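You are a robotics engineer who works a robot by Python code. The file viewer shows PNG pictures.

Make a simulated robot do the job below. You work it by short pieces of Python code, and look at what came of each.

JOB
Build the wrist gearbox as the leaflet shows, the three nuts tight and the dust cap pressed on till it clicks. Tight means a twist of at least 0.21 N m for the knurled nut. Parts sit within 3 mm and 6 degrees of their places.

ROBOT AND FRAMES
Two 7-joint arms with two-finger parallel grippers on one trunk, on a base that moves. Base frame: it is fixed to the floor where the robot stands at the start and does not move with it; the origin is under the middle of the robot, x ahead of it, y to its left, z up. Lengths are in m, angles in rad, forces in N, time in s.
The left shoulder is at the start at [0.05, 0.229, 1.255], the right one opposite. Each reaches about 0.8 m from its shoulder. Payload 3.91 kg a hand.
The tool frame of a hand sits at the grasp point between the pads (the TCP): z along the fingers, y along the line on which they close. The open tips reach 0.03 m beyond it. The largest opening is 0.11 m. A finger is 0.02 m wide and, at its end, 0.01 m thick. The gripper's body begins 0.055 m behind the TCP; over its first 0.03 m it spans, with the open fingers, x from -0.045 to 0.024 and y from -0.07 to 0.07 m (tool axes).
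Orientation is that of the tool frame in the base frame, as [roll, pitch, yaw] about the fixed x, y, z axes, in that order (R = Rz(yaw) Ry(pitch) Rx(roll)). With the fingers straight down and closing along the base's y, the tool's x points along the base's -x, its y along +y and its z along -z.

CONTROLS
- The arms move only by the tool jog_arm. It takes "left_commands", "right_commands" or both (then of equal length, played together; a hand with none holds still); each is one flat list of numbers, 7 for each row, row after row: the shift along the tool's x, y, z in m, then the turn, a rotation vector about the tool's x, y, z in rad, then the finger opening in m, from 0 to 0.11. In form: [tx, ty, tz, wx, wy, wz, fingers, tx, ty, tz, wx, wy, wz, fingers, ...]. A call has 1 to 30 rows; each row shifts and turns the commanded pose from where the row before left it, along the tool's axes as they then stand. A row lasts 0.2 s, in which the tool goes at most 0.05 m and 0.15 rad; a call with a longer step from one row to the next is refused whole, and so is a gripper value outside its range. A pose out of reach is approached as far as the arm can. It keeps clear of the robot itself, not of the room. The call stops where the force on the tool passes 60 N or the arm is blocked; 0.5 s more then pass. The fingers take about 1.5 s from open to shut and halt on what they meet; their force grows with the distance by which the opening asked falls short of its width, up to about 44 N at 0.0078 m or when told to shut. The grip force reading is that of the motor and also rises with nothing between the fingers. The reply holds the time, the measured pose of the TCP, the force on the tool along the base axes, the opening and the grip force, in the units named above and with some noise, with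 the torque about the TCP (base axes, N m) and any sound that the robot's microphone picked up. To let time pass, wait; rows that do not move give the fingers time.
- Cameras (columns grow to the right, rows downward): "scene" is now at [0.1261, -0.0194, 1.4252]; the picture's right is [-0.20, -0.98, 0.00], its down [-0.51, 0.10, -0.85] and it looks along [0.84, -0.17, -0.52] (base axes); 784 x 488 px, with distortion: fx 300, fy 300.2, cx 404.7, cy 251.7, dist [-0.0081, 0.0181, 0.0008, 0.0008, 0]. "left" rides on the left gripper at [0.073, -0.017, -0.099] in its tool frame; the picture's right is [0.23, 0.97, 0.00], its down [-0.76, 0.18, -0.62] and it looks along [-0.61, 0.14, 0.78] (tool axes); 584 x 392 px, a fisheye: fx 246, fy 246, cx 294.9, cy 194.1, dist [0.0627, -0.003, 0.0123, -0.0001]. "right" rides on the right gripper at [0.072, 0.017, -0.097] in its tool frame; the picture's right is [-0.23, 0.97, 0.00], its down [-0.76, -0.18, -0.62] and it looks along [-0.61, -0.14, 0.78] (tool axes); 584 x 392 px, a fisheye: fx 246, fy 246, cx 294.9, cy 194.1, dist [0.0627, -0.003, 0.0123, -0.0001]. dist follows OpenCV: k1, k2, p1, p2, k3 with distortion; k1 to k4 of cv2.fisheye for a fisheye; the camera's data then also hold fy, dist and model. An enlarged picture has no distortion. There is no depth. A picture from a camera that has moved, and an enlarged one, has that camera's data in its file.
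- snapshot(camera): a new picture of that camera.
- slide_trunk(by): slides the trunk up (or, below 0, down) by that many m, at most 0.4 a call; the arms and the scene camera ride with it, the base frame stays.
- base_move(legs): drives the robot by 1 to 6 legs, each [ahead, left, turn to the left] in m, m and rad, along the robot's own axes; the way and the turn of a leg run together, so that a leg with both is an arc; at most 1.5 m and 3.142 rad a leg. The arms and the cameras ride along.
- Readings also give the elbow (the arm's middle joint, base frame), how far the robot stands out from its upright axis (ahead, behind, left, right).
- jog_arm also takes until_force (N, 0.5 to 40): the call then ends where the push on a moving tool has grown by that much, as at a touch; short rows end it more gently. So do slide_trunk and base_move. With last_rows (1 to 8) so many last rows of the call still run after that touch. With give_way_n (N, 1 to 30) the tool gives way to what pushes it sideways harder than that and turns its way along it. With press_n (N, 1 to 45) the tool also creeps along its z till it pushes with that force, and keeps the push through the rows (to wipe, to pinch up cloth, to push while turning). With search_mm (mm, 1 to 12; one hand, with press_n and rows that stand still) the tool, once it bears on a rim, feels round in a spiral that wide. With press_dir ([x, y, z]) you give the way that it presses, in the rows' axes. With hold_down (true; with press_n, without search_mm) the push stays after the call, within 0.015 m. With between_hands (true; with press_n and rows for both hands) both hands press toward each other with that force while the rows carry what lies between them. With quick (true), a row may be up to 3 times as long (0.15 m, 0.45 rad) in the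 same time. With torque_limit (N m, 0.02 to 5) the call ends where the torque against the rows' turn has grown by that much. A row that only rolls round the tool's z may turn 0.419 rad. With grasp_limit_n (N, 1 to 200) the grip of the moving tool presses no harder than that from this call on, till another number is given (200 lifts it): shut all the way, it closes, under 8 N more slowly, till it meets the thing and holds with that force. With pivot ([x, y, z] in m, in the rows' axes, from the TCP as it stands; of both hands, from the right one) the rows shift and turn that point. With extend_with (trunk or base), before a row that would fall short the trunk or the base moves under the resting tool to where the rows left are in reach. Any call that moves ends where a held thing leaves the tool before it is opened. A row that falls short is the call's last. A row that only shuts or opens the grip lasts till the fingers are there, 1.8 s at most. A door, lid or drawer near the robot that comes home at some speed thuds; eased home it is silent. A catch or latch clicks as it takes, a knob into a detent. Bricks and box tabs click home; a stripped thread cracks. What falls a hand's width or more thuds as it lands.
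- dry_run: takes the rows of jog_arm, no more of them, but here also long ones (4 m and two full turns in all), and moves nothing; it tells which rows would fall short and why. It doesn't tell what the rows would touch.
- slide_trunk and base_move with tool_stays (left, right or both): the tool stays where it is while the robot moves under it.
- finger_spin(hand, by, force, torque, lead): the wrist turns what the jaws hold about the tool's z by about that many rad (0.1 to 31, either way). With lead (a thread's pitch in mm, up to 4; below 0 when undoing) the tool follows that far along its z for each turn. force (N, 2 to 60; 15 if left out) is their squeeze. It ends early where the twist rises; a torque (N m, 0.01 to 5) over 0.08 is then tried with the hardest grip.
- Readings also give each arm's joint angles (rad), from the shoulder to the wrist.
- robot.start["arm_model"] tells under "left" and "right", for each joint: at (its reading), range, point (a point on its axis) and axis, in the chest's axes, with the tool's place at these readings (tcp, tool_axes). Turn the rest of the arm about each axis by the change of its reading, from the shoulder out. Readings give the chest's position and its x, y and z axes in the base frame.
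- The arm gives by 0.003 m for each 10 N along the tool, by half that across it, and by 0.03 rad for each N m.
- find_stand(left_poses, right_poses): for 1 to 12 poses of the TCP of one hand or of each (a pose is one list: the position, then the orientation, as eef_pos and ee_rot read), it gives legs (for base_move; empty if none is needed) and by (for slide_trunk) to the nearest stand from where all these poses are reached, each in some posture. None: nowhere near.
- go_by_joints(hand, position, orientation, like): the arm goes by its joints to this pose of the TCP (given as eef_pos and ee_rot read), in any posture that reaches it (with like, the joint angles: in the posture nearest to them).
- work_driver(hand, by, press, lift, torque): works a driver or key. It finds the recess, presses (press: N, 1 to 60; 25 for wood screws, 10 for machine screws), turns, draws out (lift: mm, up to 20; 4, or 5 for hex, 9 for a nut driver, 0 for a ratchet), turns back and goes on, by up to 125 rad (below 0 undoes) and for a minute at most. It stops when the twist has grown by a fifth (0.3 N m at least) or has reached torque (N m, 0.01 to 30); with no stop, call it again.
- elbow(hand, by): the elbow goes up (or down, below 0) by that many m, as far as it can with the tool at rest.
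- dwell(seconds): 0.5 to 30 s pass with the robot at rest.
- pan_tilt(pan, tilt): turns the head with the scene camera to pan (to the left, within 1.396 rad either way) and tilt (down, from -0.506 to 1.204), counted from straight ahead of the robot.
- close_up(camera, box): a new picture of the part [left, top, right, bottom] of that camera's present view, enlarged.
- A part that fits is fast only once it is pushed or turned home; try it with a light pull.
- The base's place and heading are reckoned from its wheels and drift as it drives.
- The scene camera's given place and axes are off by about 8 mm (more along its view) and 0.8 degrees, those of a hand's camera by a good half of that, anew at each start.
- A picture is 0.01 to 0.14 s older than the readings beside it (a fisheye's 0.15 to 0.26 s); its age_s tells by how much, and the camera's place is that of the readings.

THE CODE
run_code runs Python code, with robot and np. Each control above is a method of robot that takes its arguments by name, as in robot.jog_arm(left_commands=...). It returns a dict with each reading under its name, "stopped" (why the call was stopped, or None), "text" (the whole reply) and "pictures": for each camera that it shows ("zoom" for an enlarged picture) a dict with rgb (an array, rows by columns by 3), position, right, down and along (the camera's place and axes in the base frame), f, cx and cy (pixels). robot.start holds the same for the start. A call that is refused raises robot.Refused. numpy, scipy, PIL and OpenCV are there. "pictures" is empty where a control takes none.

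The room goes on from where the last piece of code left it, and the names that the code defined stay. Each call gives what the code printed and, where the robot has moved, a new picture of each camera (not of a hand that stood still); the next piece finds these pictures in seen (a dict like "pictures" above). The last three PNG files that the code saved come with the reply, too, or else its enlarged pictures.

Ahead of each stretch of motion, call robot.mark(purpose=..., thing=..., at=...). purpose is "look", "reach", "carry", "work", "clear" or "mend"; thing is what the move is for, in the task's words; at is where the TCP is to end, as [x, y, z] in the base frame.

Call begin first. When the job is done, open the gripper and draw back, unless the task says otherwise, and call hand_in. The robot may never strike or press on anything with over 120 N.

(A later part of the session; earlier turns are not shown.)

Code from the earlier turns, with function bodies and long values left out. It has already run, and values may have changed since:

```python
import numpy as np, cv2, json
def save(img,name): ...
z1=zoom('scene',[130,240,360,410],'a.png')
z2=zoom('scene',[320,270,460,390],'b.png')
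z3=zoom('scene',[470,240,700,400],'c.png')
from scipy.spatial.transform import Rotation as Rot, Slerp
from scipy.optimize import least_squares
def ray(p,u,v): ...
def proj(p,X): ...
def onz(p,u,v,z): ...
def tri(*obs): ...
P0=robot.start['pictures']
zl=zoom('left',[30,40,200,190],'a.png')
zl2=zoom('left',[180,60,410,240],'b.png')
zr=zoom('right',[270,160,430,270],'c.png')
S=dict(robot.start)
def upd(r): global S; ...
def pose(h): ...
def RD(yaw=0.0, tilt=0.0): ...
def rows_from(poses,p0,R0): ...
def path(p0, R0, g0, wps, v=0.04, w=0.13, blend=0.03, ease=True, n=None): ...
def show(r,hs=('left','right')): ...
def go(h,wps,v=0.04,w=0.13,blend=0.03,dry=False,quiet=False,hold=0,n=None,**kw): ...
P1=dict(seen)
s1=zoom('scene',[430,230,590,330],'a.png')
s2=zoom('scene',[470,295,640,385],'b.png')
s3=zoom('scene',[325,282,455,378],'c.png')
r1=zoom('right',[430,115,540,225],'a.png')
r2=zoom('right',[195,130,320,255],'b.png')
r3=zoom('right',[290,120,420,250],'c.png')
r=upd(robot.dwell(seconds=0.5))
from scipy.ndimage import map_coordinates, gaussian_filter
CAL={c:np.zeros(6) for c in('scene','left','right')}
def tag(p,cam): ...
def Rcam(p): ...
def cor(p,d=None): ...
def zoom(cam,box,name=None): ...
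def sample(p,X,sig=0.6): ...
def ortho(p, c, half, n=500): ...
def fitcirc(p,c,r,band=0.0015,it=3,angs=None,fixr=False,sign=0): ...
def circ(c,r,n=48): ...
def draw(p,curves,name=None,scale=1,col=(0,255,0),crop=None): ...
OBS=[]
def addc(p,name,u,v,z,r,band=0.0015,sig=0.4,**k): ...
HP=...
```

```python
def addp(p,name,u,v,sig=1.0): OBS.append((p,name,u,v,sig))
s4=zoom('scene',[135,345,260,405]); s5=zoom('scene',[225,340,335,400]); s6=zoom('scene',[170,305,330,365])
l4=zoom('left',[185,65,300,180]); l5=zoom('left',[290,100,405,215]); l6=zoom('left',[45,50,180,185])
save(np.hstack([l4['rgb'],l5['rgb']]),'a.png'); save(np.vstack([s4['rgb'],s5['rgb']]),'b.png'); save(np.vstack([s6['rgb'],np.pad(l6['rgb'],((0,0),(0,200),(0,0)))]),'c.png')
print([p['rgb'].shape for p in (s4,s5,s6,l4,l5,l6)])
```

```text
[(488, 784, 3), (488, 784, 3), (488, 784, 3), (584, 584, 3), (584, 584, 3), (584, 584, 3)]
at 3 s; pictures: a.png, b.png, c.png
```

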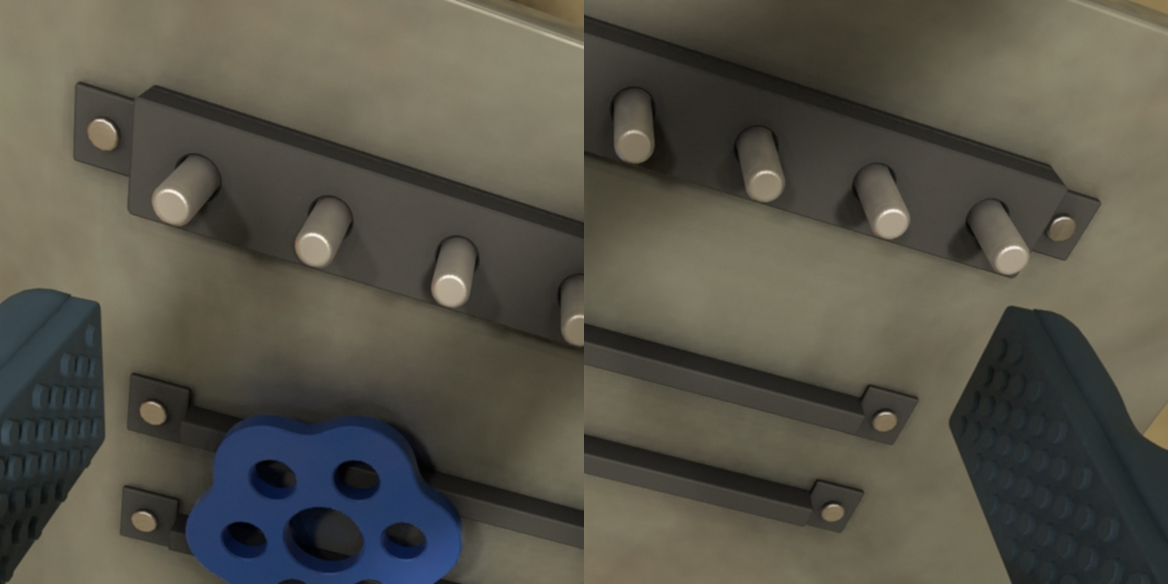

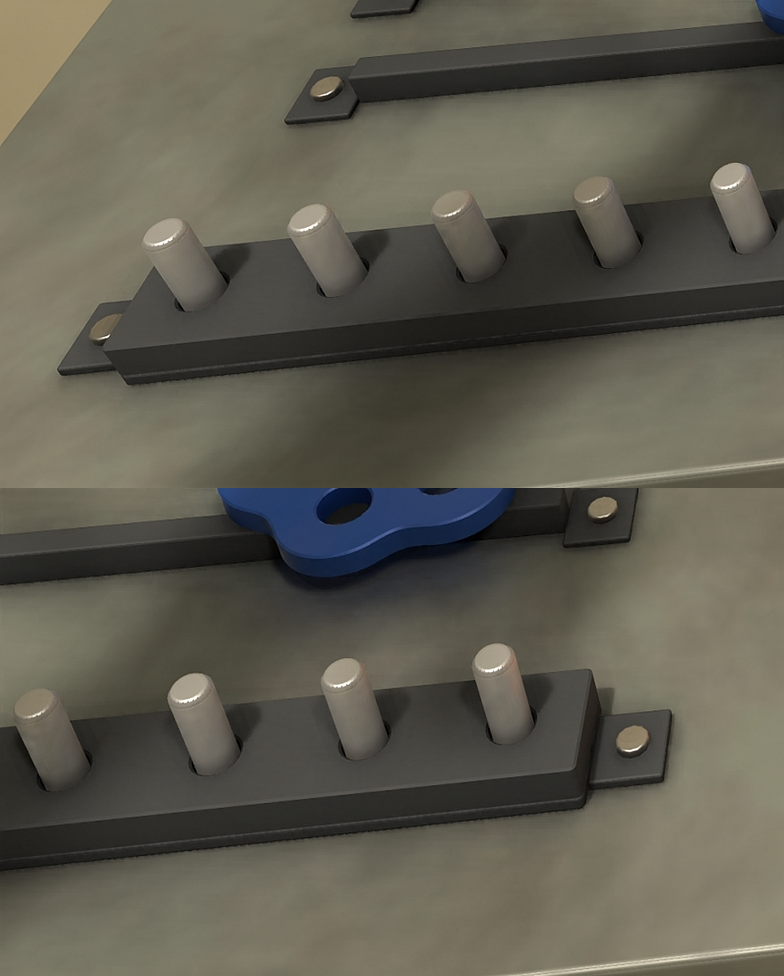

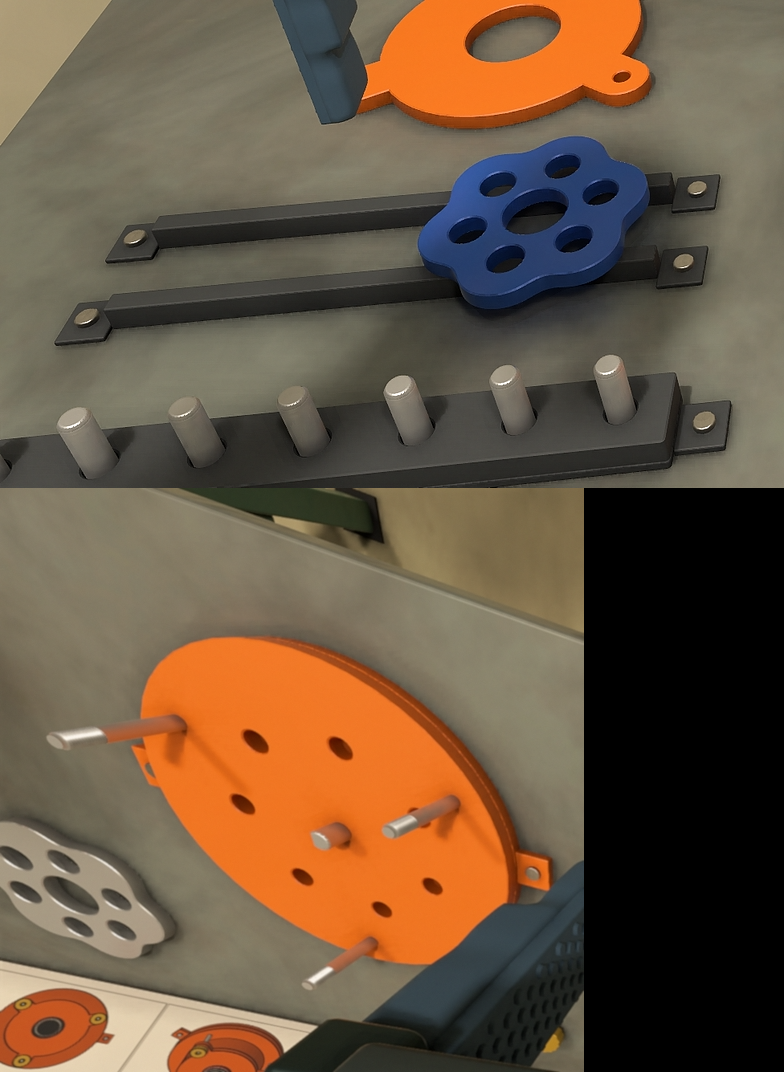

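```python
OBS=[o for o in OBS if o[0] is not zl]
for i,uv in enumerate([(340,748),None,(432,886),(382,909),(302,877),(243,804),(256,741)]):
    if uv: addc(l6,'h%d'%i,uv[0],uv[1]-488,0.892,0.0055,band=0.002,sig=0.4)
def addl(p,d,dx=0,dy=0,sig=1.0):
    for k,(u,v) in d.items(): addp(p,k,u-dx,v-dy,sig)
addl(l6,{'tabL':(532,874),'studL':(390,831),'studR':(55,741),'studF':(307,986),'shaft':(320,840)},dy=488)
addl(s3,{'tabL':(150,288),'tabR':(622,243),'studL':(222,236),'studR':(564,205),'studF':(373,35),'shaft':(387.5,218)})
addl(zr,{'tabL':(440,256),'tabR':(101,293),'studL':(421,295),'studR':(158,323),'shaft':(276,309)})
addl(r1,{'studL':(518,310),'studR':(184,348),'studF':(237,507),'shaft':(247,352),'scrA':(542,297),'scrB':(490,365),'nutA':(302,488)})
addl(s3,{'nutA':(161,66)})
addl(l4,{'scrRack':(102,134),'scrA':(152,412),'scrB':(144,521),'p0':(171,206),'p1':(313,249),'p2':(451,290)})
addl(l5,{'p3':(634,146),'p4':(765,185),'p5':(891,222),'p6':(1011,260),'scrC':(884,421),'scrD':(832,512)},dx=584)
addl(s4,{'p6':(165,232),'p5':(309,218),'p4':(452,204),'p3':(593,190),'p2':(731,176),'scrC':(325,87)})
addl(s5,{'p3':(36,702),'p2':(190,687),'p1':(343,672),'p0':(493,657),'scrRack':(632,739),'scrA':(602,508)},dy=488)
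addl(s6,{'scrA':(683,261),'scrB':(697,187),'scrC':(86,316),'scrD':(134,236),'scrRack':(704,420)})
addl(s1,{'scrE':(406,333),'scrF':(637,315),'scrG':(731,422),'nutB':(421,259),'wdisc':(153,318)})
addl(s2,{'scrE':(198,52),'scrF':(418,34),'scrG':(507,135)})
addl(r2,{'scrE':(561,443),'scrF':(274,474),'scrG':(221,340),'nutB':(511,539)})
addl(r3,{'scrE':(105,468),'nutB':(58,556),'wdisc':(384,477)})
addl(l6,{'wdisc':(70,896)},dy=488,sig=2)
LM={}
GROUPS={'plate':['h%d'%i for i in range(7)],'scr':['scrA','scrB','scrC','scrD','scrE','scrF','scrG','scrRack'],'stud':['studL','studR','studF'],'pins':['p%d'%i for i in range(7)],'nuts':['nutA','nutB']}
PRI={}   # name -> (index, value, sigma)
TOOLPTS={}
def BA(verbose=True,jit=(0.0004,0.0006),extra=None):
    global LM,JIT
    names=sorted({o[1] for o in OBS}); cams=['scene','left','right']
    keys=sorted({o[0]['key'] for o in OBS},key=str)
    for n in names:
        if n not in LM:
            ob=[(cor(o[0]),o[2],o[3]) for o in OBS if o[1]==n]
            LM[n]=tri(*ob)[0] if len({tuple(np.round(b[0]['position'],2)) for b in ob})>1 else onz(*ob[0],0.89)
    ni={n:i for i,n in enumerate(names)}; ki={k:i for i,k in enumerate(keys)}
    x0=np.r_[np.concatenate([CAL[c] for c in cams]),np.zeros(6*len(keys)),np.concatenate([LM[n] for n in names])]
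    o1=18+6*len(keys)
    pics={}
    for j,o in enumerate(OBS): pics.setdefault(id(o[0]),[o[0],[]])[1].append(j)
    for v in pics.values():
        js=v[1]; v+= [np.array([ni[OBS[j][1]] for j in js]),np.array([OBS[j][2:4] for j in js]),np.array([OBS[j][4] for j in js]),Rcam(v[0])]
    def f(x,raw=False):
        L=x[o1:].reshape(-1,3); J=x[18:o1].reshape(-1,6); out=[]; rw={}
        for p,js,li,uv,sg,M in pics.values():
            d=x[6*cams.index(p['cam']):][:6]+J[ki[p['key']]]
            c=(L[li]-(p['position']+M@d[:3]))@(M@cv2.Rodrigues(d[3:].copy())[0])
            e=c[:,:2]/c[:,2:]*p['f']+[p['cx'],p['cy']]-uv; out.append((e/sg[:,None]).ravel())
            if raw:
                for j,ee in zip(js,e): rw[j]=ee
        if raw: return rw
        out.append(x[:6]/np.array([.006,.006,.01,.01,.01,.01])); out.append(x[6:18]/np.tile([.003,.003,.005,.006,.006,.006],2))
        out.append((J/np.array([jit[0]]*3+[jit[1]]*3)).ravel())
        for g,l in GROUPS.items():
            z=np.array([L[ni[n],2] for n in l if n in ni])
            if len(z)>1: out.append((z-z.mean())/0.0003)
        out.append(np.array([(L[ni[n],k]-v)/s for n,(k,v,s) in PRI.items() if n in ni]))
        if extra: out.append(extra(x,L,ni))
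        return np.concatenate(out)
    s=least_squares(f,x0,loss='soft_l1',f_scale=2.,x_scale=1e-3)
    x=s.x
    for i,c in enumerate(cams): CAL[c]=x[6*i:6*i+6].copy()
    for n in names: LM[n]=x[o1+3*ni[n]:][:3].copy()
    JIT={k:x[18+6*ki[k]:][:6] for k in keys}
    sd=np.sqrt(np.diag(np.linalg.pinv(s.jac.T@s.jac)))
    if verbose:
        print('cost',s.cost,'n',len(s.fun))
        for i,c in enumerate(cams): print(c,CAL[c]*1000,'sd',sd[6*i:6*i+6]*1000)
        rw=f(x,True)
        for j,e in rw.items():
            if np.abs(e).max()>2.5*OBS[j][4]: print('  out',OBS[j][0]['cam'],OBS[j][1],e)
        if verbose>1:
            for n in names: print(n,LM[n],sd[o1+3*ni[n]:][:3]*1000)
            for k in keys: print(k[:4],JIT[k]*1000)
BA(2)
```

```text
cost 22.96480271626212 n 285
scene [-1.2333  5.752  -0.0544 -5.8015  3.8484 -1.7406] sd [2.6705 2.9589 4.0238 2.4162 2.3903 1.8757]
left [ 0.9483  4.9406  7.3064 -2.9651 -1.6872  1.3839] sd [2.3608 2.8239 4.2267 2.9535 2.3631 2.46  ]
right [-3.5183 -2.0217 -6.839   1.4054 -2.1034 -3.3515] sd [2.5036 2.5373 4.2485 2.3467 2.0232 2.1533]
h0 [ 0.5846 -0.0701  0.8757] [3.4828 2.3647 3.8331]
h1 [ 0.6178 -0.0342  0.8757] [3.5214 2.383  3.8461]
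h2 [ 0.6665 -0.0378  0.8758] [3.5638 2.4088 3.8584]
h3 [ 0.6941 -0.0782  0.8757] [3.5836 2.4295 3.8645]
h4 [ 0.6798 -0.125   0.8756] [3.562  2.4284 3.8591]
h5 [ 0.6343 -0.143   0.8756] [3.5181 2.4067 3.8456]
h6 [ 0.592  -0.1185  0.8756] [3.4837 2.377  3.8333]
nutA [0.8019 0.0163 0.8711] [3.8905 2.5972 3.9939]
nutB [ 0.7579 -0.4889  0.8711] [3.9145 2.7801 4.0012]
p0 [0.5734 0.1235 0.9033] [3.5213 2.396  3.902 ]
p1 [0.5765 0.1655 0.9033] [3.5473 2.4288 3.9065]
p2 [0.5797 0.2078 0.9032] [3.577  2.4778 3.9086]
p3 [0.5829 0.2498 0.9032] [3.6092 2.5415 3.9113]
p4 [0.5857 0.292  0.9032] [3.6456 2.6265 3.9135]
p5 [0.5887 0.3342 0.9033] [3.6854 2.7273 3.9143]
p6 [0.5923 0.3765 0.9032] [3.7288 2.8453 3.9146]
scrA [0.6676 0.1055 0.86  ] [3.6334 2.4545 3.9079]
scrB [0.718  0.102  0.8602] [3.7085 2.495  3.9128]
scrC [0.688  0.3805 0.8601] [3.8738 2.9269 3.9183]
scrD [0.7383 0.3768 0.8602] [3.9899 2.9574 3.9182]
scrE [ 0.7062 -0.4527  0.8602] [3.7725 2.6946 3.9144]
scrF [ 0.6952 -0.5971  0.8601] [3.8894 2.9681 3.9189]
scrG [ 0.6053 -0.5906  0.8601] [3.7452 2.9004 3.9161]
scrRack [0.5712 0.0904 0.8603] [3.5017 2.3928 3.9084]
shaft [ 0.6387 -0.0861  0.8955] [3.5367 2.4049 3.8519]
studF [ 0.7235 -0.0932  0.9376] [3.6191 2.4609 3.8163]
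studL [ 0.601  -0.0094  0.9378] [3.4873 2.3663 3.8001]
studR [ 0.5903 -0.1576  0.9376] [3.4649 2.3943 3.7952]
tabL [0.6465 0.0269 0.8647] [3.6569 2.4225 3.986 ]
tabR [ 0.6259 -0.1986  0.8689] [6.6399 3.0489 7.2119]
wdisc [ 0.7432 -0.3104  0.8637] [3.7453 2.5802 3.9724]
('left', np.float64(0.4462), np.float64(0.2088), np.float64(1.2333)) [ 0.0167  0.068   0.0378 -0.0288 -0.0167  0.0137]
('right', np.float64(0.2531), np.float64(-0.1188), np.float64(1.2643)) [-0.1531 -0.1546  0.0471  0.0951 -0.3196 -0.0111]
('right', np.float64(0.3284), np.float64(-0.4059), np.float64(1.2267)) [ 0.0972  0.119  -0.0836 -0.0811  0.2968 -0.0212]
('scene', np.float64(0.1261), np.float64(-0.0194), np.float64(1.4252)) [-0.0138  0.0342 -0.0241 -0.0745 -0.059  -0.0011]
('scene', np.float64(0.1261), np.float64(-0.0194), np.float64(1.4281)) [-0.1173  0.0372  0.061  -0.0421 -0.1056  0.0561]
('scene', np.float64(0.1261), np.float64(-0.0194), np.float64(1.4281)) [ 0.126  -0.0484 -0.0368  0.0967  0.1797 -0.0613]
at 3 s; pictures: none, as the robot has not moved
```

```python
fl1=zoom('left',[120,105,220,205]); fl2=zoom('left',[355,145,455,245])
fr1=zoom('right',[150,160,250,260]); fr2=zoom('right',[365,125,465,225])
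sl=zoom('scene',[105,245,255,335]); sr=zoom('scene',[570,245,700,330])
def fing(h,tcp=None,w=None):
    p,R=pose(h) if tcp is None else tcp; w=S[h+'_gripper_width'] if w is None else w
    return [p+R.apply(np.array([[-.01,s*w/2,-0.01],[-.01,s*w/2,.03],[.01,s*w/2,.03],[.01,s*w/2,-0.01]])) for s in(-1,1)]
save(np.hstack([draw(cor(p),fing('left')) for p in(fl1,fl2)]),'a.png')
save(np.hstack([draw(cor(p),fing('right')) for p in(fr1,fr2)]),'b.png')
save(np.vstack([draw(cor(sl),fing('left')),draw(cor(sr),fing('right'))]),'c.png')
```

```text
at 3 s; pictures: a.png, b.png, c.png
```

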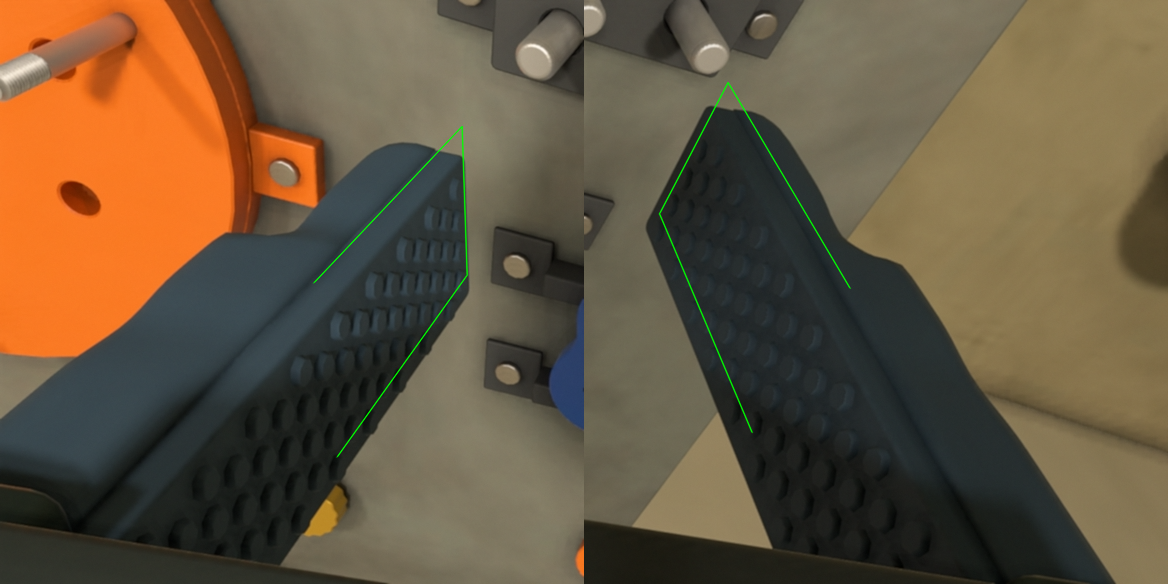

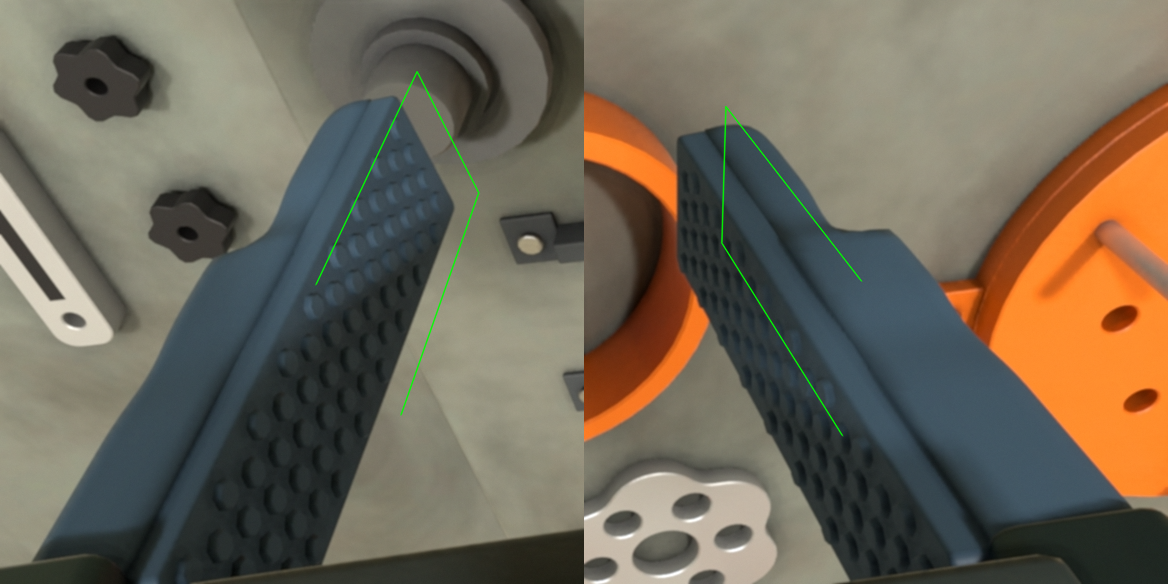

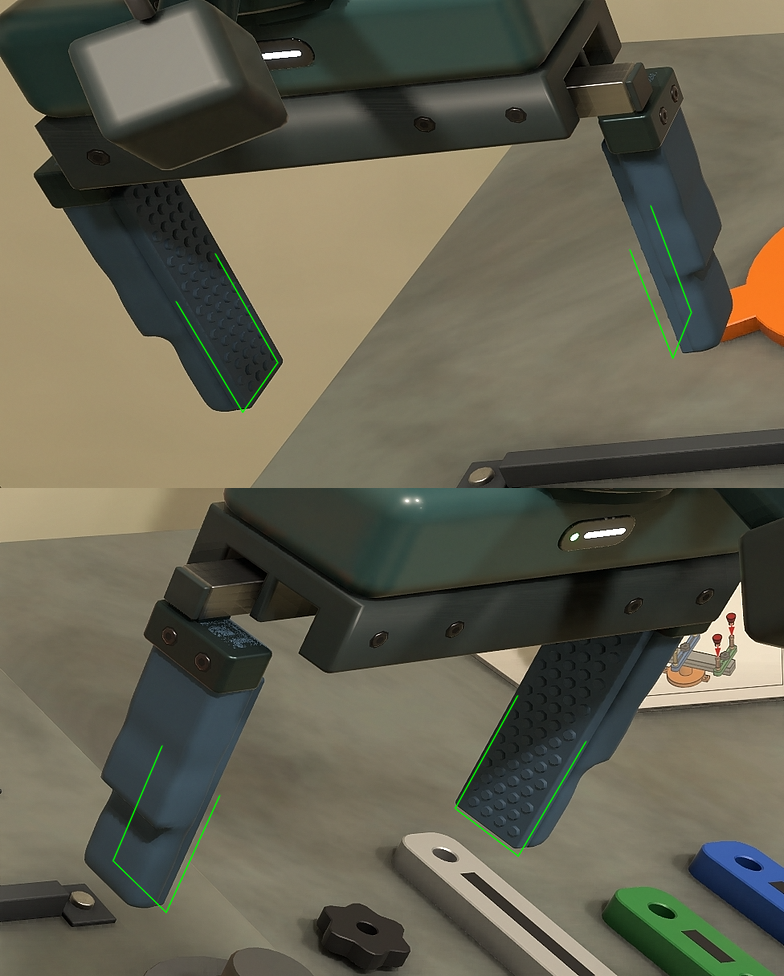

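```python
def crop(p,u,v,h=30,s=5,gain=1.8):
    im=p['rgb'] if isinstance(p,dict) else p
    pad=np.pad(im,((h,h),(h,h),(0,0))); u=int(u);v=int(v)
    c=pad[v:v+2*h,u:u+2*h]; c=cv2.resize(c,None,fx=s,fy=s,interpolation=cv2.INTER_CUBIC)
    c=np.clip(c.astype(float)*gain,0,255).astype(np.uint8)
    m=h*s+s//2
    cv2.drawMarker(c,(m,m),(255,0,0),cv2.MARKER_CROSS,10,1); cv2.putText(c,'%d,%d'%(u,v),(3,14),0,0.45,(255,255,0),1)
    return c
FT=[(fl1,'left',1,-1,463,156),(fl1,'left',-1,-1,468,290),(fl2,'left',1,1,124,106),(fl2,'left',-1,1,63,229),
(fr1,'right',1,-1,396,96),(fr1,'right',-1,-1,454,207),(fr2,'right',1,1,94,138),(fr2,'right',-1,1,95,265),
(sl,'left',1,1,246,408),(sl,'left',-1,1,283,362),(sl,'left',1,-1,684,351),(sr,'right',1,1,163,420),(sr,'right',1,-1,516,361),(sr,'right',-1,-1,456,315)]
cs=[crop(f[0],f[4],f[5],gain=2.2) for f in FT]; cs+=[cs[0]*0]*2
save(np.vstack([np.hstack(cs[i:i+4]) for i in range(0,16,4)]),'a.png')
```

```text
at 3 s; pictures: a.png
```

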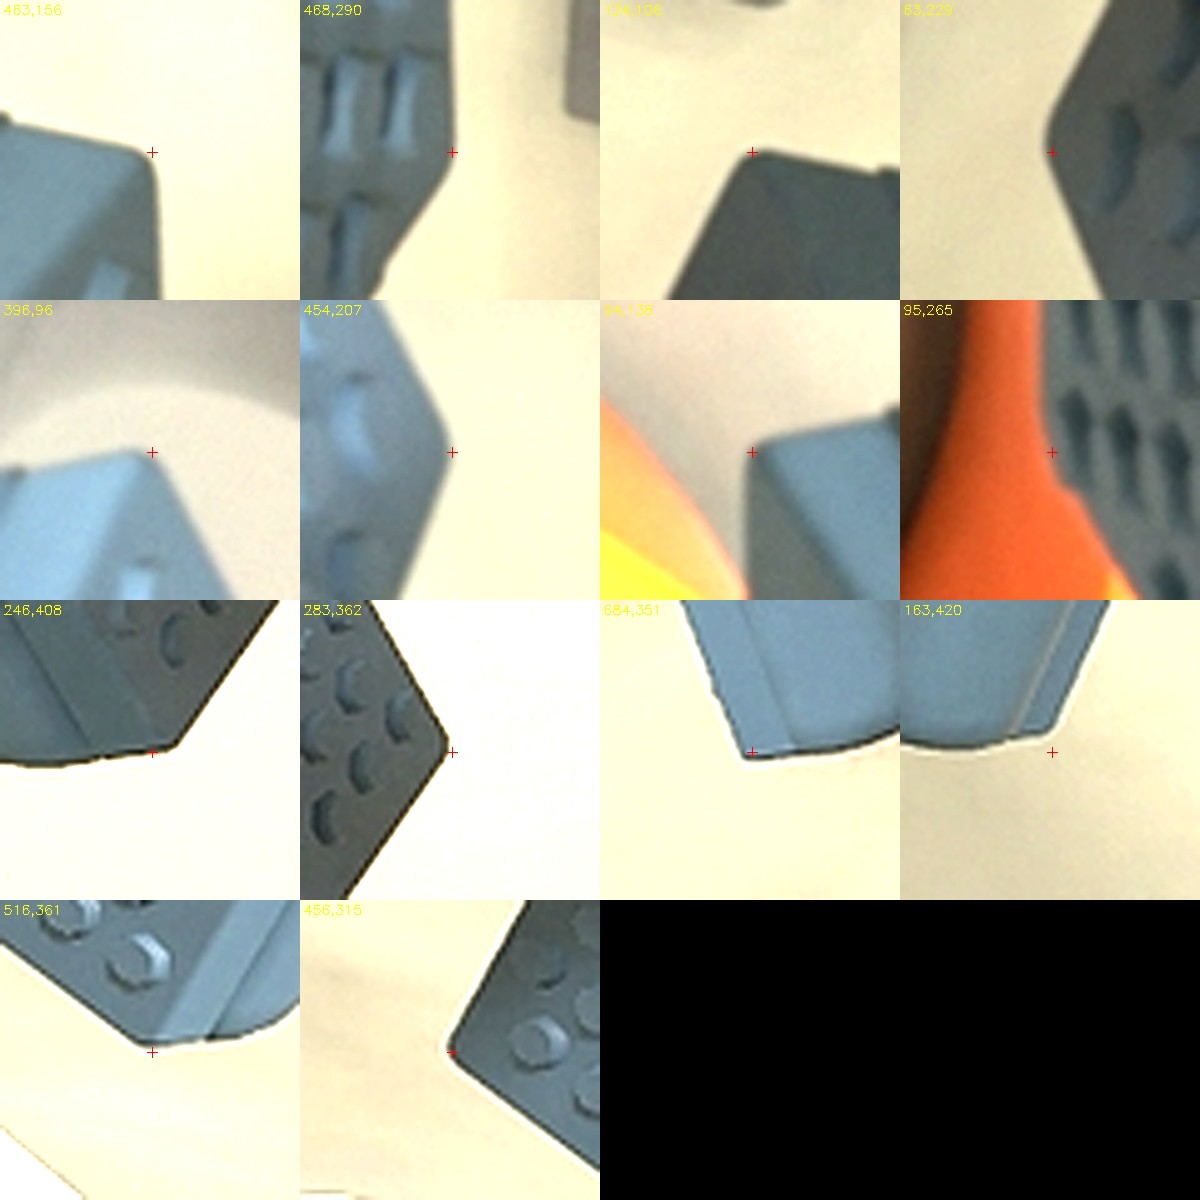

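```python
PAIRS={'left':[],'right':[]}
def addpair(h,p,pos,rot):
    M=Rcam(p); R=Rot.from_euler('xyz',rot)
    PAIRS[h].append((M.T@(np.array(pos)-p['position']),Rot.from_matrix(M.T)*R))
addpair('left',P0['left'],robot.start['left_eef_pos'],robot.start['left_ee_rot'])
addpair('right',P0['right'],robot.start['right_eef_pos'],robot.start['right_ee_rot'])
addpair('right',fr1,S['right_eef_pos'],S['right_ee_rot'])
DN={'left':np.zeros(3),'right':np.zeros(3)}; NB={}
def Nmean(h):
    return np.mean([a for a,b in PAIRS[h]],0),Rot.concatenate([b for a,b in PAIRS[h]]).mean()
for h in DN: NB[h]=Nmean(h)
def toolof(p):
    h=p['cam']; M=Rcam(p); return p['position']+M@(NB[h][0]+DN[h]),Rot.from_matrix(M)*NB[h][1]
FUV=[(463,156.5),(468.7,291.5),(123,105.3),(61,227),(395.7,95),(454,206),(93,137),(93,262),(250.5,407.5),(283,361),(682.5,352.5),(163,416.5),(514.5,360),(454.5,315)]
# finger obs: picture, picture giving the hand pose, sx, sy, width, u, v
FOBS=[(f[0],{'left':fl1,'right':fr1}[f[1]],f[2],f[3],S[f[1]+'_gripper_width'],*uv) for f,uv in zip(FT,FUV)]
FG=np.array([0.01,0.0003,0.03])
def BA(verbose=True,jit=(0.0002,0.0003)):
    global LM,JIT,FG
    for h in DN: NB[h]=Nmean(h)
    names=sorted({o[1] for o in OBS}); cams=['scene','left','right']
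    keys=sorted({o[0]['key'] for o in OBS},key=str)
    for n in names:
        if n not in LM:
            ob=[(cor(o[0]),o[2],o[3]) for o in OBS if o[1]==n]
            LM[n]=tri(*ob)[0] if len({tuple(np.round(b[0]['position'],2)) for b in ob})>1 else onz(*ob[0],0.89)
    ni={n:i for i,n in enumerate(names)}; ki={k:i for i,k in enumerate(keys)}
    x0=np.r_[np.concatenate([CAL[c] for c in cams]),DN['left'],DN['right'],FG,np.zeros(6*len(keys)),np.concatenate([LM[n] for n in names])]
    o0=27;o1=o0+6*len(keys)
    pics={}
    for j,o in enumerate(OBS): pics.setdefault(id(o[0]),[o[0],[]])[1].append(j)
    for v in pics.values():
        js=v[1]; v+= [np.array([ni[OBS[j][1]] for j in js]),np.array([OBS[j][2:4] for j in js]),np.array([OBS[j][4] for j in js]),Rcam(v[0])]
    FO=[(o,Rcam(o[0]),Rcam(o[1]),NB[o[1]['cam']][1].as_matrix()) for o in FOBS]
    def f(x,raw=False):
        L=x[o1:].reshape(-1,3); J=x[o0:o1].reshape(-1,6); out=[]; rw={}
        for p,js,li,uv,sg,M in pics.values():
            d=x[6*cams.index(p['cam']):][:6]+J[ki[p['key']]]
            c=(L[li]-(p['position']+M@d[:3]))@(M@cv2.Rodrigues(d[3:].copy())[0])
            e=c[:,:2]/c[:,2:]*p['f']+[p['cx'],p['cy']]-uv; out.append((e/sg[:,None]).ravel())
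            if raw:
                for j,ee in zip(js,e): rw[j]=ee
        fe=[]
        for (p,ph,sx,sy,w,u,v),M,Mh,Nr in FO:
            h=ph['cam']; dn=x[18:21] if h=='left' else x[21:24]
            X=ph['position']+Mh@(NB[h][0]+dn+Nr@np.array([sx*x[24],sy*(w/2+x[25]),x[26]]))
            d=x[6*cams.index(p['cam']):][:6]
            c=(X-(p['position']+M@d[:3]))@(M@cv2.Rodrigues(d[3:].copy())[0])
            fe.append(c[:2]/c[2]*p['f']+[p['cx'],p['cy']]-[u,v])
        if raw: return rw,np.array(fe)
        out.append(np.ravel(fe)/1.0)
        out.append(x[18:21]/0.001*np.sqrt(len(PAIRS['left']))); out.append(x[21:24]/0.001*np.sqrt(len(PAIRS['right'])))
        out.append((x[24:27]-[0.01,0.0003,0.03])/[0.001,0.0007,0.001])
        out.append(x[:6]/np.array([.006,.006,.01,.01,.01,.01])); out.append(x[6:18]/np.tile([.003,.003,.005,.006,.006,.006],2))
        out.append((J/np.array([jit[0]]*3+[jit[1]]*3)).ravel())
        for g,l in GROUPS.items():
            z=np.array([L[ni[n],2] for n in l if n in ni])
            if len(z)>1: out.append((z-z.mean())/0.0003)
        out.append(np.array([(L[ni[n],k]-v)/s for n,(k,v,s) in PRI.items() if n in ni]))
        return np.concatenate(out)
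    s=least_squares(f,x0,loss='soft_l1',f_scale=2.,x_scale=1e-3)
    x=s.x
    for i,c in enumerate(cams): CAL[c]=x[6*i:6*i+6].copy()
    DN['left']=x[18:21].copy(); DN['right']=x[21:24].copy(); FG=x[24:27].copy()
    for n in names: LM[n]=x[o1+3*ni[n]:][:3].copy()
    JIT={k:x[o0+6*ki[k]:][:6] for k in keys}
    sd=np.sqrt(np.diag(np.linalg.pinv(s.jac.T@s.jac)))
    if verbose:
        print('cost',s.cost,'n',len(s.fun))
        for i,c in enumerate(cams): print(c,CAL[c]*1000,'sd',sd[6*i:6*i+6]*1000)
        print('DN',x[18:24]*1000,'FG',FG*1000)
        rw,fe=f(x,True); print('finger res',np.round(fe,1).tolist())
        for j,e in rw.items():
            if np.abs(e).max()>2.5*OBS[j][4]: print('  out',j,OBS[j][0]['cam'],OBS[j][1],e)
        if verbose>1:
            for n in names: print(n,LM[n],sd[o1+3*ni[n]:][:3]*1000)
            for k in keys: print(k[0],np.array(k[1:4]),JIT[k]*1000)
BA(2)
```

```text
cost 36.58580990528074 n 322
scene [-3.6108  6.6211 -5.1887 -5.644   5.1237 -0.8682] sd [1.1857 1.3477 1.0866 2.0563 1.1143 0.7829]
left [ 4.7836  3.4051  2.8325 -3.6948 -2.7302  2.3022] sd [1.1699 0.961  1.1317 2.3413 1.5317 0.8772]
right [ -0.9529  -4.3836 -12.6335   2.0898  -3.8229  -2.7953] sd [1.0779 0.9111 1.0803 1.8336 1.4189 0.8376]
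DN [ 2.5028  0.2898  0.5879 -1.6764  0.3646  0.1172] FG [ 9.6253  0.7279 30.0055]
finger res [[0.3, -0.5], [-0.6, 0.4], [0.4, 0.5], [0.0, -0.4], [0.1, 0.8], [0.4, 0.5], [-0.0, -0.3], [-0.0, -1.2], [0.4, 0.0], [0.9, -0.7], [-0.5, 0.6], [-0.1, -0.2], [0.1, 0.2], [0.2, 0.1]]
h0 [ 0.5797 -0.0674  0.8786] [0.8918 1.0883 1.2885]
h1 [ 0.613  -0.0316  0.8785] [0.9383 1.1056 1.3176]
h2 [ 0.6616 -0.0353  0.8786] [0.9648 1.1185 1.3364]
h3 [ 0.6891 -0.0757  0.8785] [0.9808 1.1199 1.3479]
h4 [ 0.6747 -0.1224  0.8785] [0.9579 1.1105 1.3383]
h5 [ 0.6292 -0.1402  0.8785] [0.918  1.0962 1.3149]
h6 [ 0.587  -0.1157  0.8785] [0.8897 1.084  1.2918]
nutA [0.797  0.0185 0.8738] [1.5131 1.3048 1.6236]
nutB [ 0.7526 -0.4861  0.8738] [1.4792 1.3573 1.6402]
p0 [0.5687 0.1262 0.9061] [0.9098 1.1699 1.3686]
p1 [0.5719 0.1681 0.9061] [0.9254 1.1893 1.3747]
p2 [0.5751 0.2104 0.906 ] [0.9414 1.2153 1.3765]
p3 [0.5784 0.2523 0.906 ] [0.9565 1.2484 1.3808]
p4 [0.5813 0.2945 0.906 ] [0.9778 1.2949 1.3871]
p5 [0.5843 0.3366 0.9061] [0.9993 1.3475 1.3895]
p6 [0.5879 0.3788 0.906 ] [1.0195 1.4086 1.3906]
scrA [0.6629 0.108  0.8627] [1.062  1.1999 1.4077]
scrB [0.7133 0.1044 0.8628] [1.148  1.2263 1.4194]
scrC [0.6838 0.3829 0.8628] [1.2127 1.4963 1.4358]
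scrD [0.7341 0.3791 0.8628] [1.3522 1.5345 1.4366]
scrE [ 0.7009 -0.4499  0.8629] [1.2055 1.2755 1.4256]
scrF [ 0.6898 -0.5942  0.8628] [1.2775 1.5174 1.4345]
scrG [ 0.5999 -0.5876  0.8628] [1.0998 1.4564 1.4303]
scrRack [0.5665 0.0931 0.863 ] [0.9344 1.1701 1.4043]
shaft [ 0.6337 -0.0835  0.8984] [0.9853 1.1252 1.361 ]
studF [ 0.7184 -0.0907  0.9404] [1.0582 1.1493 1.3232]
studL [ 0.5962 -0.0067  0.9406] [0.8951 1.115  1.29  ]
studR [ 0.5852 -0.1548  0.9405] [0.8692 1.0912 1.2842]
tabL [0.6417 0.0294 0.8676] [1.2333 1.1707 1.6135]
tabR [ 0.6214 -0.196   0.871 ] [5.7613 2.1431 6.2952]
wdisc [ 0.7378 -0.3077  0.8666] [1.309  1.2085 1.5889]
left [0.4462 0.2088 1.2333] [-0.0482  0.0251  0.0897 -0.0164 -0.0222 -0.007 ]
right [ 0.2531 -0.1188  1.2643] [-0.2497 -0.0243  0.0779  0.0159 -0.3562  0.0308]
right [ 0.3284 -0.4059  1.2267] [ 0.0983  0.0189 -0.1013 -0.0065  0.2625  0.0548]
scene [ 0.1261 -0.0194  1.4252] [-0.0384  0.0151 -0.0144 -0.0311 -0.0723  0.0102]
scene [ 0.1261 -0.0194  1.4281] [-0.116  -0.0024 -0.0062  0.0108 -0.1646 -0.0161]
scene [ 0.1261 -0.0194  1.4281] [ 0.0214 -0.0118 -0.0569  0.0055 -0.0161 -0.0107]
at 3 s; pictures: none, as the robot has not moved
```

```python
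STATED={'left':np.array([0.073,-0.017,-0.099]),'right':np.array([0.072,0.017,-0.097])}
def Nmean(h):
    R=Rot.concatenate([b for a,b in PAIRS[h]]).mean()
    return R.apply(-STATED[h]),R
import inspect
_P=PAIRS
for h in PAIRS: PAIRS[h]=PAIRS[h]*6
BA(2)
for h in PAIRS: PAIRS[h]=PAIRS[h][:len(PAIRS[h])//6]
H=np.array([LM['h%d'%i] for i in range(7)]); C0=H.mean(0); print('centre',C0,np.linalg.norm(H-C0,axis=1),np.degrees(np.arctan2(*(H-C0)[:,1::-1].T)))
for n in('studL','studR','studF','shaft'): d=LM[n]-C0; print(n,d,np.hypot(*d[:2]),np.degrees(np.arctan2(d[1],d[0])))
q=cor(s3); print(fitcirc(q,H[0],0.006)[:3],fitcirc(q,C0,0.1,band=0.003,angs=np.linspace(-1.5,1.5,40))[:3])
```

```text
cost 31.664024576511075 n 322
scene [-2.7128  6.4036 -6.0659 -5.6296  4.7128 -0.7135] sd [0.7318 1.2517 0.7    2.0229 0.9585 0.6049]
left [ 4.3778  3.1033  1.667  -4.0753 -2.1814  2.3155] sd [0.4567 0.7527 0.9021 2.2067 1.2754 0.8353]
right [ -1.9769  -4.4065 -13.1112   2.1053  -3.0885  -2.798 ] sd [0.3753 0.7206 0.8939 1.7212 1.0578 0.7317]
DN [ 0.2182  0.0386  0.1716 -0.1583  0.0576 -0.0192] FG [ 9.6279  0.7348 30.0358]
finger res [[0.3, -0.6], [-0.6, 0.4], [0.5, 0.5], [-0.0, -0.4], [0.1, 0.7], [0.3, 0.5], [-0.0, -0.2], [-0.1, -1.2], [0.4, 0.0], [0.9, -0.7], [-0.6, 0.6], [-0.1, -0.2], [0.1, 0.2], [0.1, 0.1]]
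h0 [ 0.5791 -0.0679  0.8791] [0.6754 0.3724 1.1821]
h1 [ 0.6124 -0.0321  0.879 ] [0.7322 0.3868 1.2133]
h2 [ 0.661  -0.0358  0.8791] [0.7686 0.3944 1.2306]
h3 [ 0.6885 -0.0762  0.879 ] [0.7912 0.3995 1.2422]
h4 [ 0.6741 -0.1229  0.879 ] [0.7657 0.3972 1.2331]
h5 [ 0.6287 -0.1408  0.8789] [0.7158 0.3874 1.2098]
h6 [ 0.5864 -0.1162  0.8789] [0.6764 0.3726 1.1859]
nutA [0.7964 0.0181 0.8743] [1.3903 0.7129 1.5297]
nutB [ 0.7519 -0.4866  0.8743] [1.364  0.8066 1.5485]
p0 [0.568  0.1257 0.9067] [0.6798 0.4557 1.2418]
p1 [0.5712 0.1677 0.9067] [0.6945 0.4737 1.2476]
p2 [0.5744 0.21   0.9066] [0.7094 0.5007 1.249 ]
p3 [0.5777 0.2519 0.9066] [0.7228 0.5394 1.2535]
p4 [0.5806 0.2941 0.9066] [0.7443 0.6021 1.2604]
p5 [0.5836 0.3363 0.9067] [0.7659 0.669  1.263 ]
p6 [0.5872 0.3785 0.9066] [0.7847 0.7453 1.2637]
scrA [0.6623 0.1076 0.8632] [0.8741 0.4805 1.3028]
scrB [0.7127 0.104  0.8634] [0.976  0.5207 1.3142]
scrC [0.6832 0.3826 0.8633] [1.0149 0.8422 1.3332]
scrD [0.7335 0.3789 0.8634] [1.1731 0.8911 1.3345]
scrE [ 0.7002 -0.4503  0.8634] [1.0644 0.6846 1.3235]
scrF [ 0.6891 -0.5946  0.8633] [1.1389 0.9856 1.3328]
scrG [ 0.5993 -0.588   0.8633] [0.9355 0.9176 1.3286]
scrRack [0.5659 0.0927 0.8635] [0.7161 0.4625 1.2988]
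shaft [ 0.6331 -0.084   0.8989] [0.801  0.4587 1.2594]
studF [ 0.7179 -0.0912  0.9409] [0.8891 0.4994 1.2192]
studL [ 0.5956 -0.0073  0.9411] [0.6862 0.441  1.1848]
studR [ 0.5846 -0.1553  0.9409] [0.6598 0.4291 1.1805]
tabL [0.6412 0.0289 0.8681] [1.0852 0.5118 1.523 ]
tabR [ 0.6206 -0.1964  0.8719] [5.6942 1.8367 6.2343]
wdisc [ 0.7373 -0.3082  0.8671] [1.1749 0.6083 1.5007]
left [0.4462 0.2088 1.2333] [-0.0474  0.0297  0.1015 -0.0194 -0.0193 -0.0105]
right [ 0.2531 -0.1188  1.2643] [-0.2299 -0.0313  0.0617  0.0187 -0.3285  0.0299]
right [ 0.3284 -0.4059  1.2267] [ 0.1084  0.0172 -0.0931 -0.0065  0.2558  0.0512]
scene [ 0.1261 -0.0194  1.4252] [-0.0244  0.0143 -0.0122 -0.0301 -0.0512  0.0026]
scene [ 0.1261 -0.0194  1.4281] [-0.102  -0.0042 -0.0069  0.0122 -0.1404 -0.0254]
scene [ 0.1261 -0.0194  1.4281] [ 0.0219 -0.0145 -0.0594  0.0088 -0.0203 -0.012 ]
centre [ 0.6329 -0.0845  0.879 ] [0.0563 0.0563 0.0563 0.0563 0.0563 0.0564 0.0563] [ 162.8166  111.35     60.029     8.5591  -42.9049  -94.3088 -145.7086]
studL [-0.0373  0.0773  0.0621] 0.08582078713049002 115.78749611506122
studR [-0.0483 -0.0708  0.0619] 0.08569283988211986 -124.29992483280061
studF [ 0.085  -0.0067  0.0619] 0.08525498450810745 -4.4874879328427975
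shaft [0.0002 0.0006 0.0199] 0.0006132636900987644 68.7225681804521
(array([ 0.579 , -0.0681,  0.8791]), np.float64(0.006329433830656924), 6.44142041753993e-05) (array([ 0.6329, -0.0848,  0.879 ]), np.float64(0.10238947460002888), 6.980130930415995e-05)
at 3 s; pictures: none, as the robot has not moved
```

```python
ZT=0.859
s7=zoom('scene',[240,245,360,315],'a.png'); s8=zoom('scene',[462,222,530,262],'b.png')
q=cor(tag(dict(P1['scene']),'scene'))
for n,(u,v,z) in {'edgeFL':(75,434,ZT),'edgeFR':(652,364,ZT),'edgeBL':(222,250,ZT),'edgeBR':(523,234,ZT),'gold':(567,345,ZT+.008),'black':(492,285,ZT+.008),'flange':(612,330,ZT+.04),'ring':(514,329,ZT+.035),'cover':(274,291,ZT+.005),'bear':(297,258,ZT+.008),'cap':(333,260,ZT+.01),'nutC':(485,239,ZT+.015),'leafBL':(351,286,ZT),'leafBR':(485,277,ZT),'trayNL':(504,275,ZT),'trayNR':(552,269,ZT),'trayFL':(486,246,ZT+.02),'blue':(280,327,ZT+.02)}.items(): print(n,onz(q,u,v,z))
# finger profile
def onplane(p,u,v,o,n):
    a,d=ray(p,u,v); return a+d*((o-a)@n)/(d@n)
tp,tR=toolof(fl1); n=tR.apply([1,0,0])
for uv in [(250,407),(212,404),(178,352),(168,338),(143,334),(120,298),(68,210),(36,175)]:
    print(uv,tR.inv().apply(onplane(cor(sl),*uv,tp+n*0.0096,n)-tp)*1000-[0,55,0])
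```

```text
edgeFL [0.5268 0.5001 0.859 ]
edgeFR [ 0.4405 -0.6469  0.859 ]
edgeBL [1.1565 0.4451 0.859 ]
edgeBR [ 1.054  -0.6893  0.859 ]
gold [ 0.518  -0.4897  0.867 ]
black [ 0.7648 -0.4172  0.867 ]
flange [ 0.5144 -0.5952  0.899 ]
ring [ 0.5662 -0.3743  0.894 ]
cover [0.8679 0.2211 0.864 ]
bear [1.0346 0.1714 0.867 ]
cap [0.9945 0.0504 0.869 ]
nutC [ 1.021 -0.51   0.874]
leafBL [ 0.8536 -0.0016  0.859 ]
leafBR [ 0.8164 -0.4193  0.859 ]
trayNL [ 0.8144 -0.4835  0.859 ]
trayNR [ 0.8143 -0.6547  0.859 ]
trayFL [ 0.9643 -0.4873  0.879 ]
blue [0.6988 0.1777 0.879 ]
(250, 407) [ 9.6     0.9368 29.839 ]
(212, 404) [ 9.6     9.2332 27.0878]
(178, 352) [9.6    9.6978 7.7504]
(168, 338) [ 9.6    10.0064  2.6634]
(143, 334) [ 9.6    14.9666  0.356 ]
(120, 298) [  9.6     15.0735 -12.2362]
(68, 210) [  9.6     14.4428 -41.2904]
(36, 175) [  9.6     16.5246 -52.6056]
at 3 s; pictures: a.png, b.png
```

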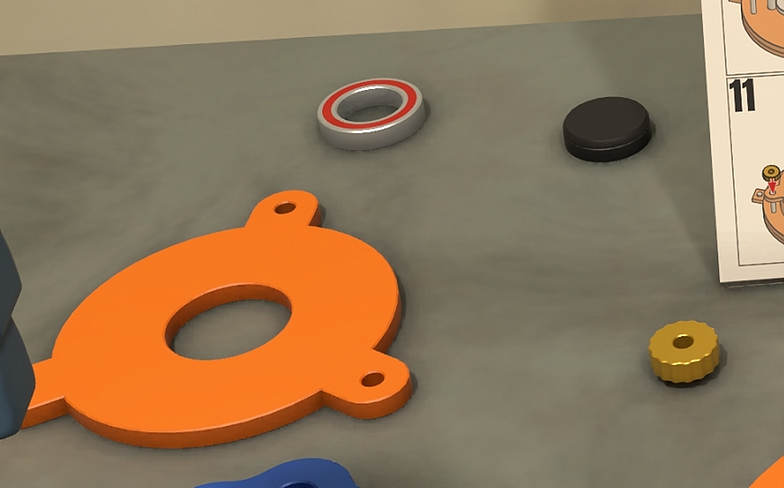

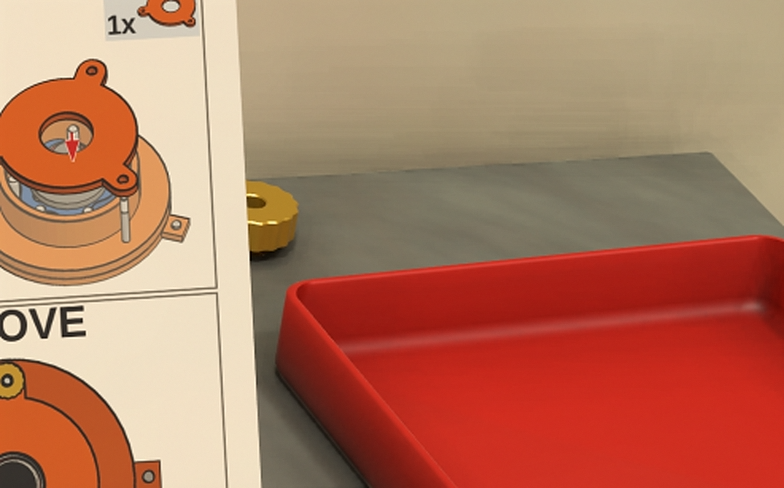

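```python
def P6(p,R): return [float(x) for x in list(p)+list(R.as_euler('xyz'))]
d2r=np.radians
L=[P6([*LM['p0'][:2],0.92],RD(d2r(-35))),P6([*LM['p6'][:2],0.92],RD(d2r(-35))),P6([*LM['h3'][:2],0.92],RD(d2r(-35))),P6([*LM['h4'][:2],0.92],RD(d2r(-35))),P6([*LM['h4'][:2],1.0],RD(d2r(-35)))]
Rr=[P6([0.518,-0.49,0.89],RD(0)),P6([0.765,-0.417,0.89],RD(0)),P6([0.633,-0.085,0.91],RD(0)),P6([0.514,-0.595,0.91],RD(0))]
print(robot.find_stand(left_poses=L)['text'])
print(robot.find_stand(left_poses=L,right_poses=Rr)['text'])
print(robot.find_stand(left_poses=[P6([1.035,0.171,0.89],RD(0))])['text'])
print(robot.find_stand(left_poses=[P6([0.868,0.22,0.89],RD(0))])['text'])
print(robot.find_stand(right_poses=[P6([1.02,-0.51,0.895],RD(0))])['text'])
a=zoom('left',[40,0,420,200],'a.png'); b=zoom('right',[140,0,520,140],'b.png'); c=zoom('scene',[100,330,700,488],'c.png')
```

```text
legs: [[0.225, -0.15, 0.0]]
by: 0.0
legs: [[0.3, -0.075, 0.0]]
by: 0.0
legs: [[0.3, 0.075, 0.0], [0.0, 0.0, -1.047]]
by: -0.3
legs: [[0.3, 0.0, 0.0], [0.0, 0.0, -0.262]]
by: 0.0
legs: [[0.225, -0.375, 0.0], [0.0, 0.0, 1.047]]
by: -0.1
at 3 s; pictures: scene, a.png, b.png, c.png
```

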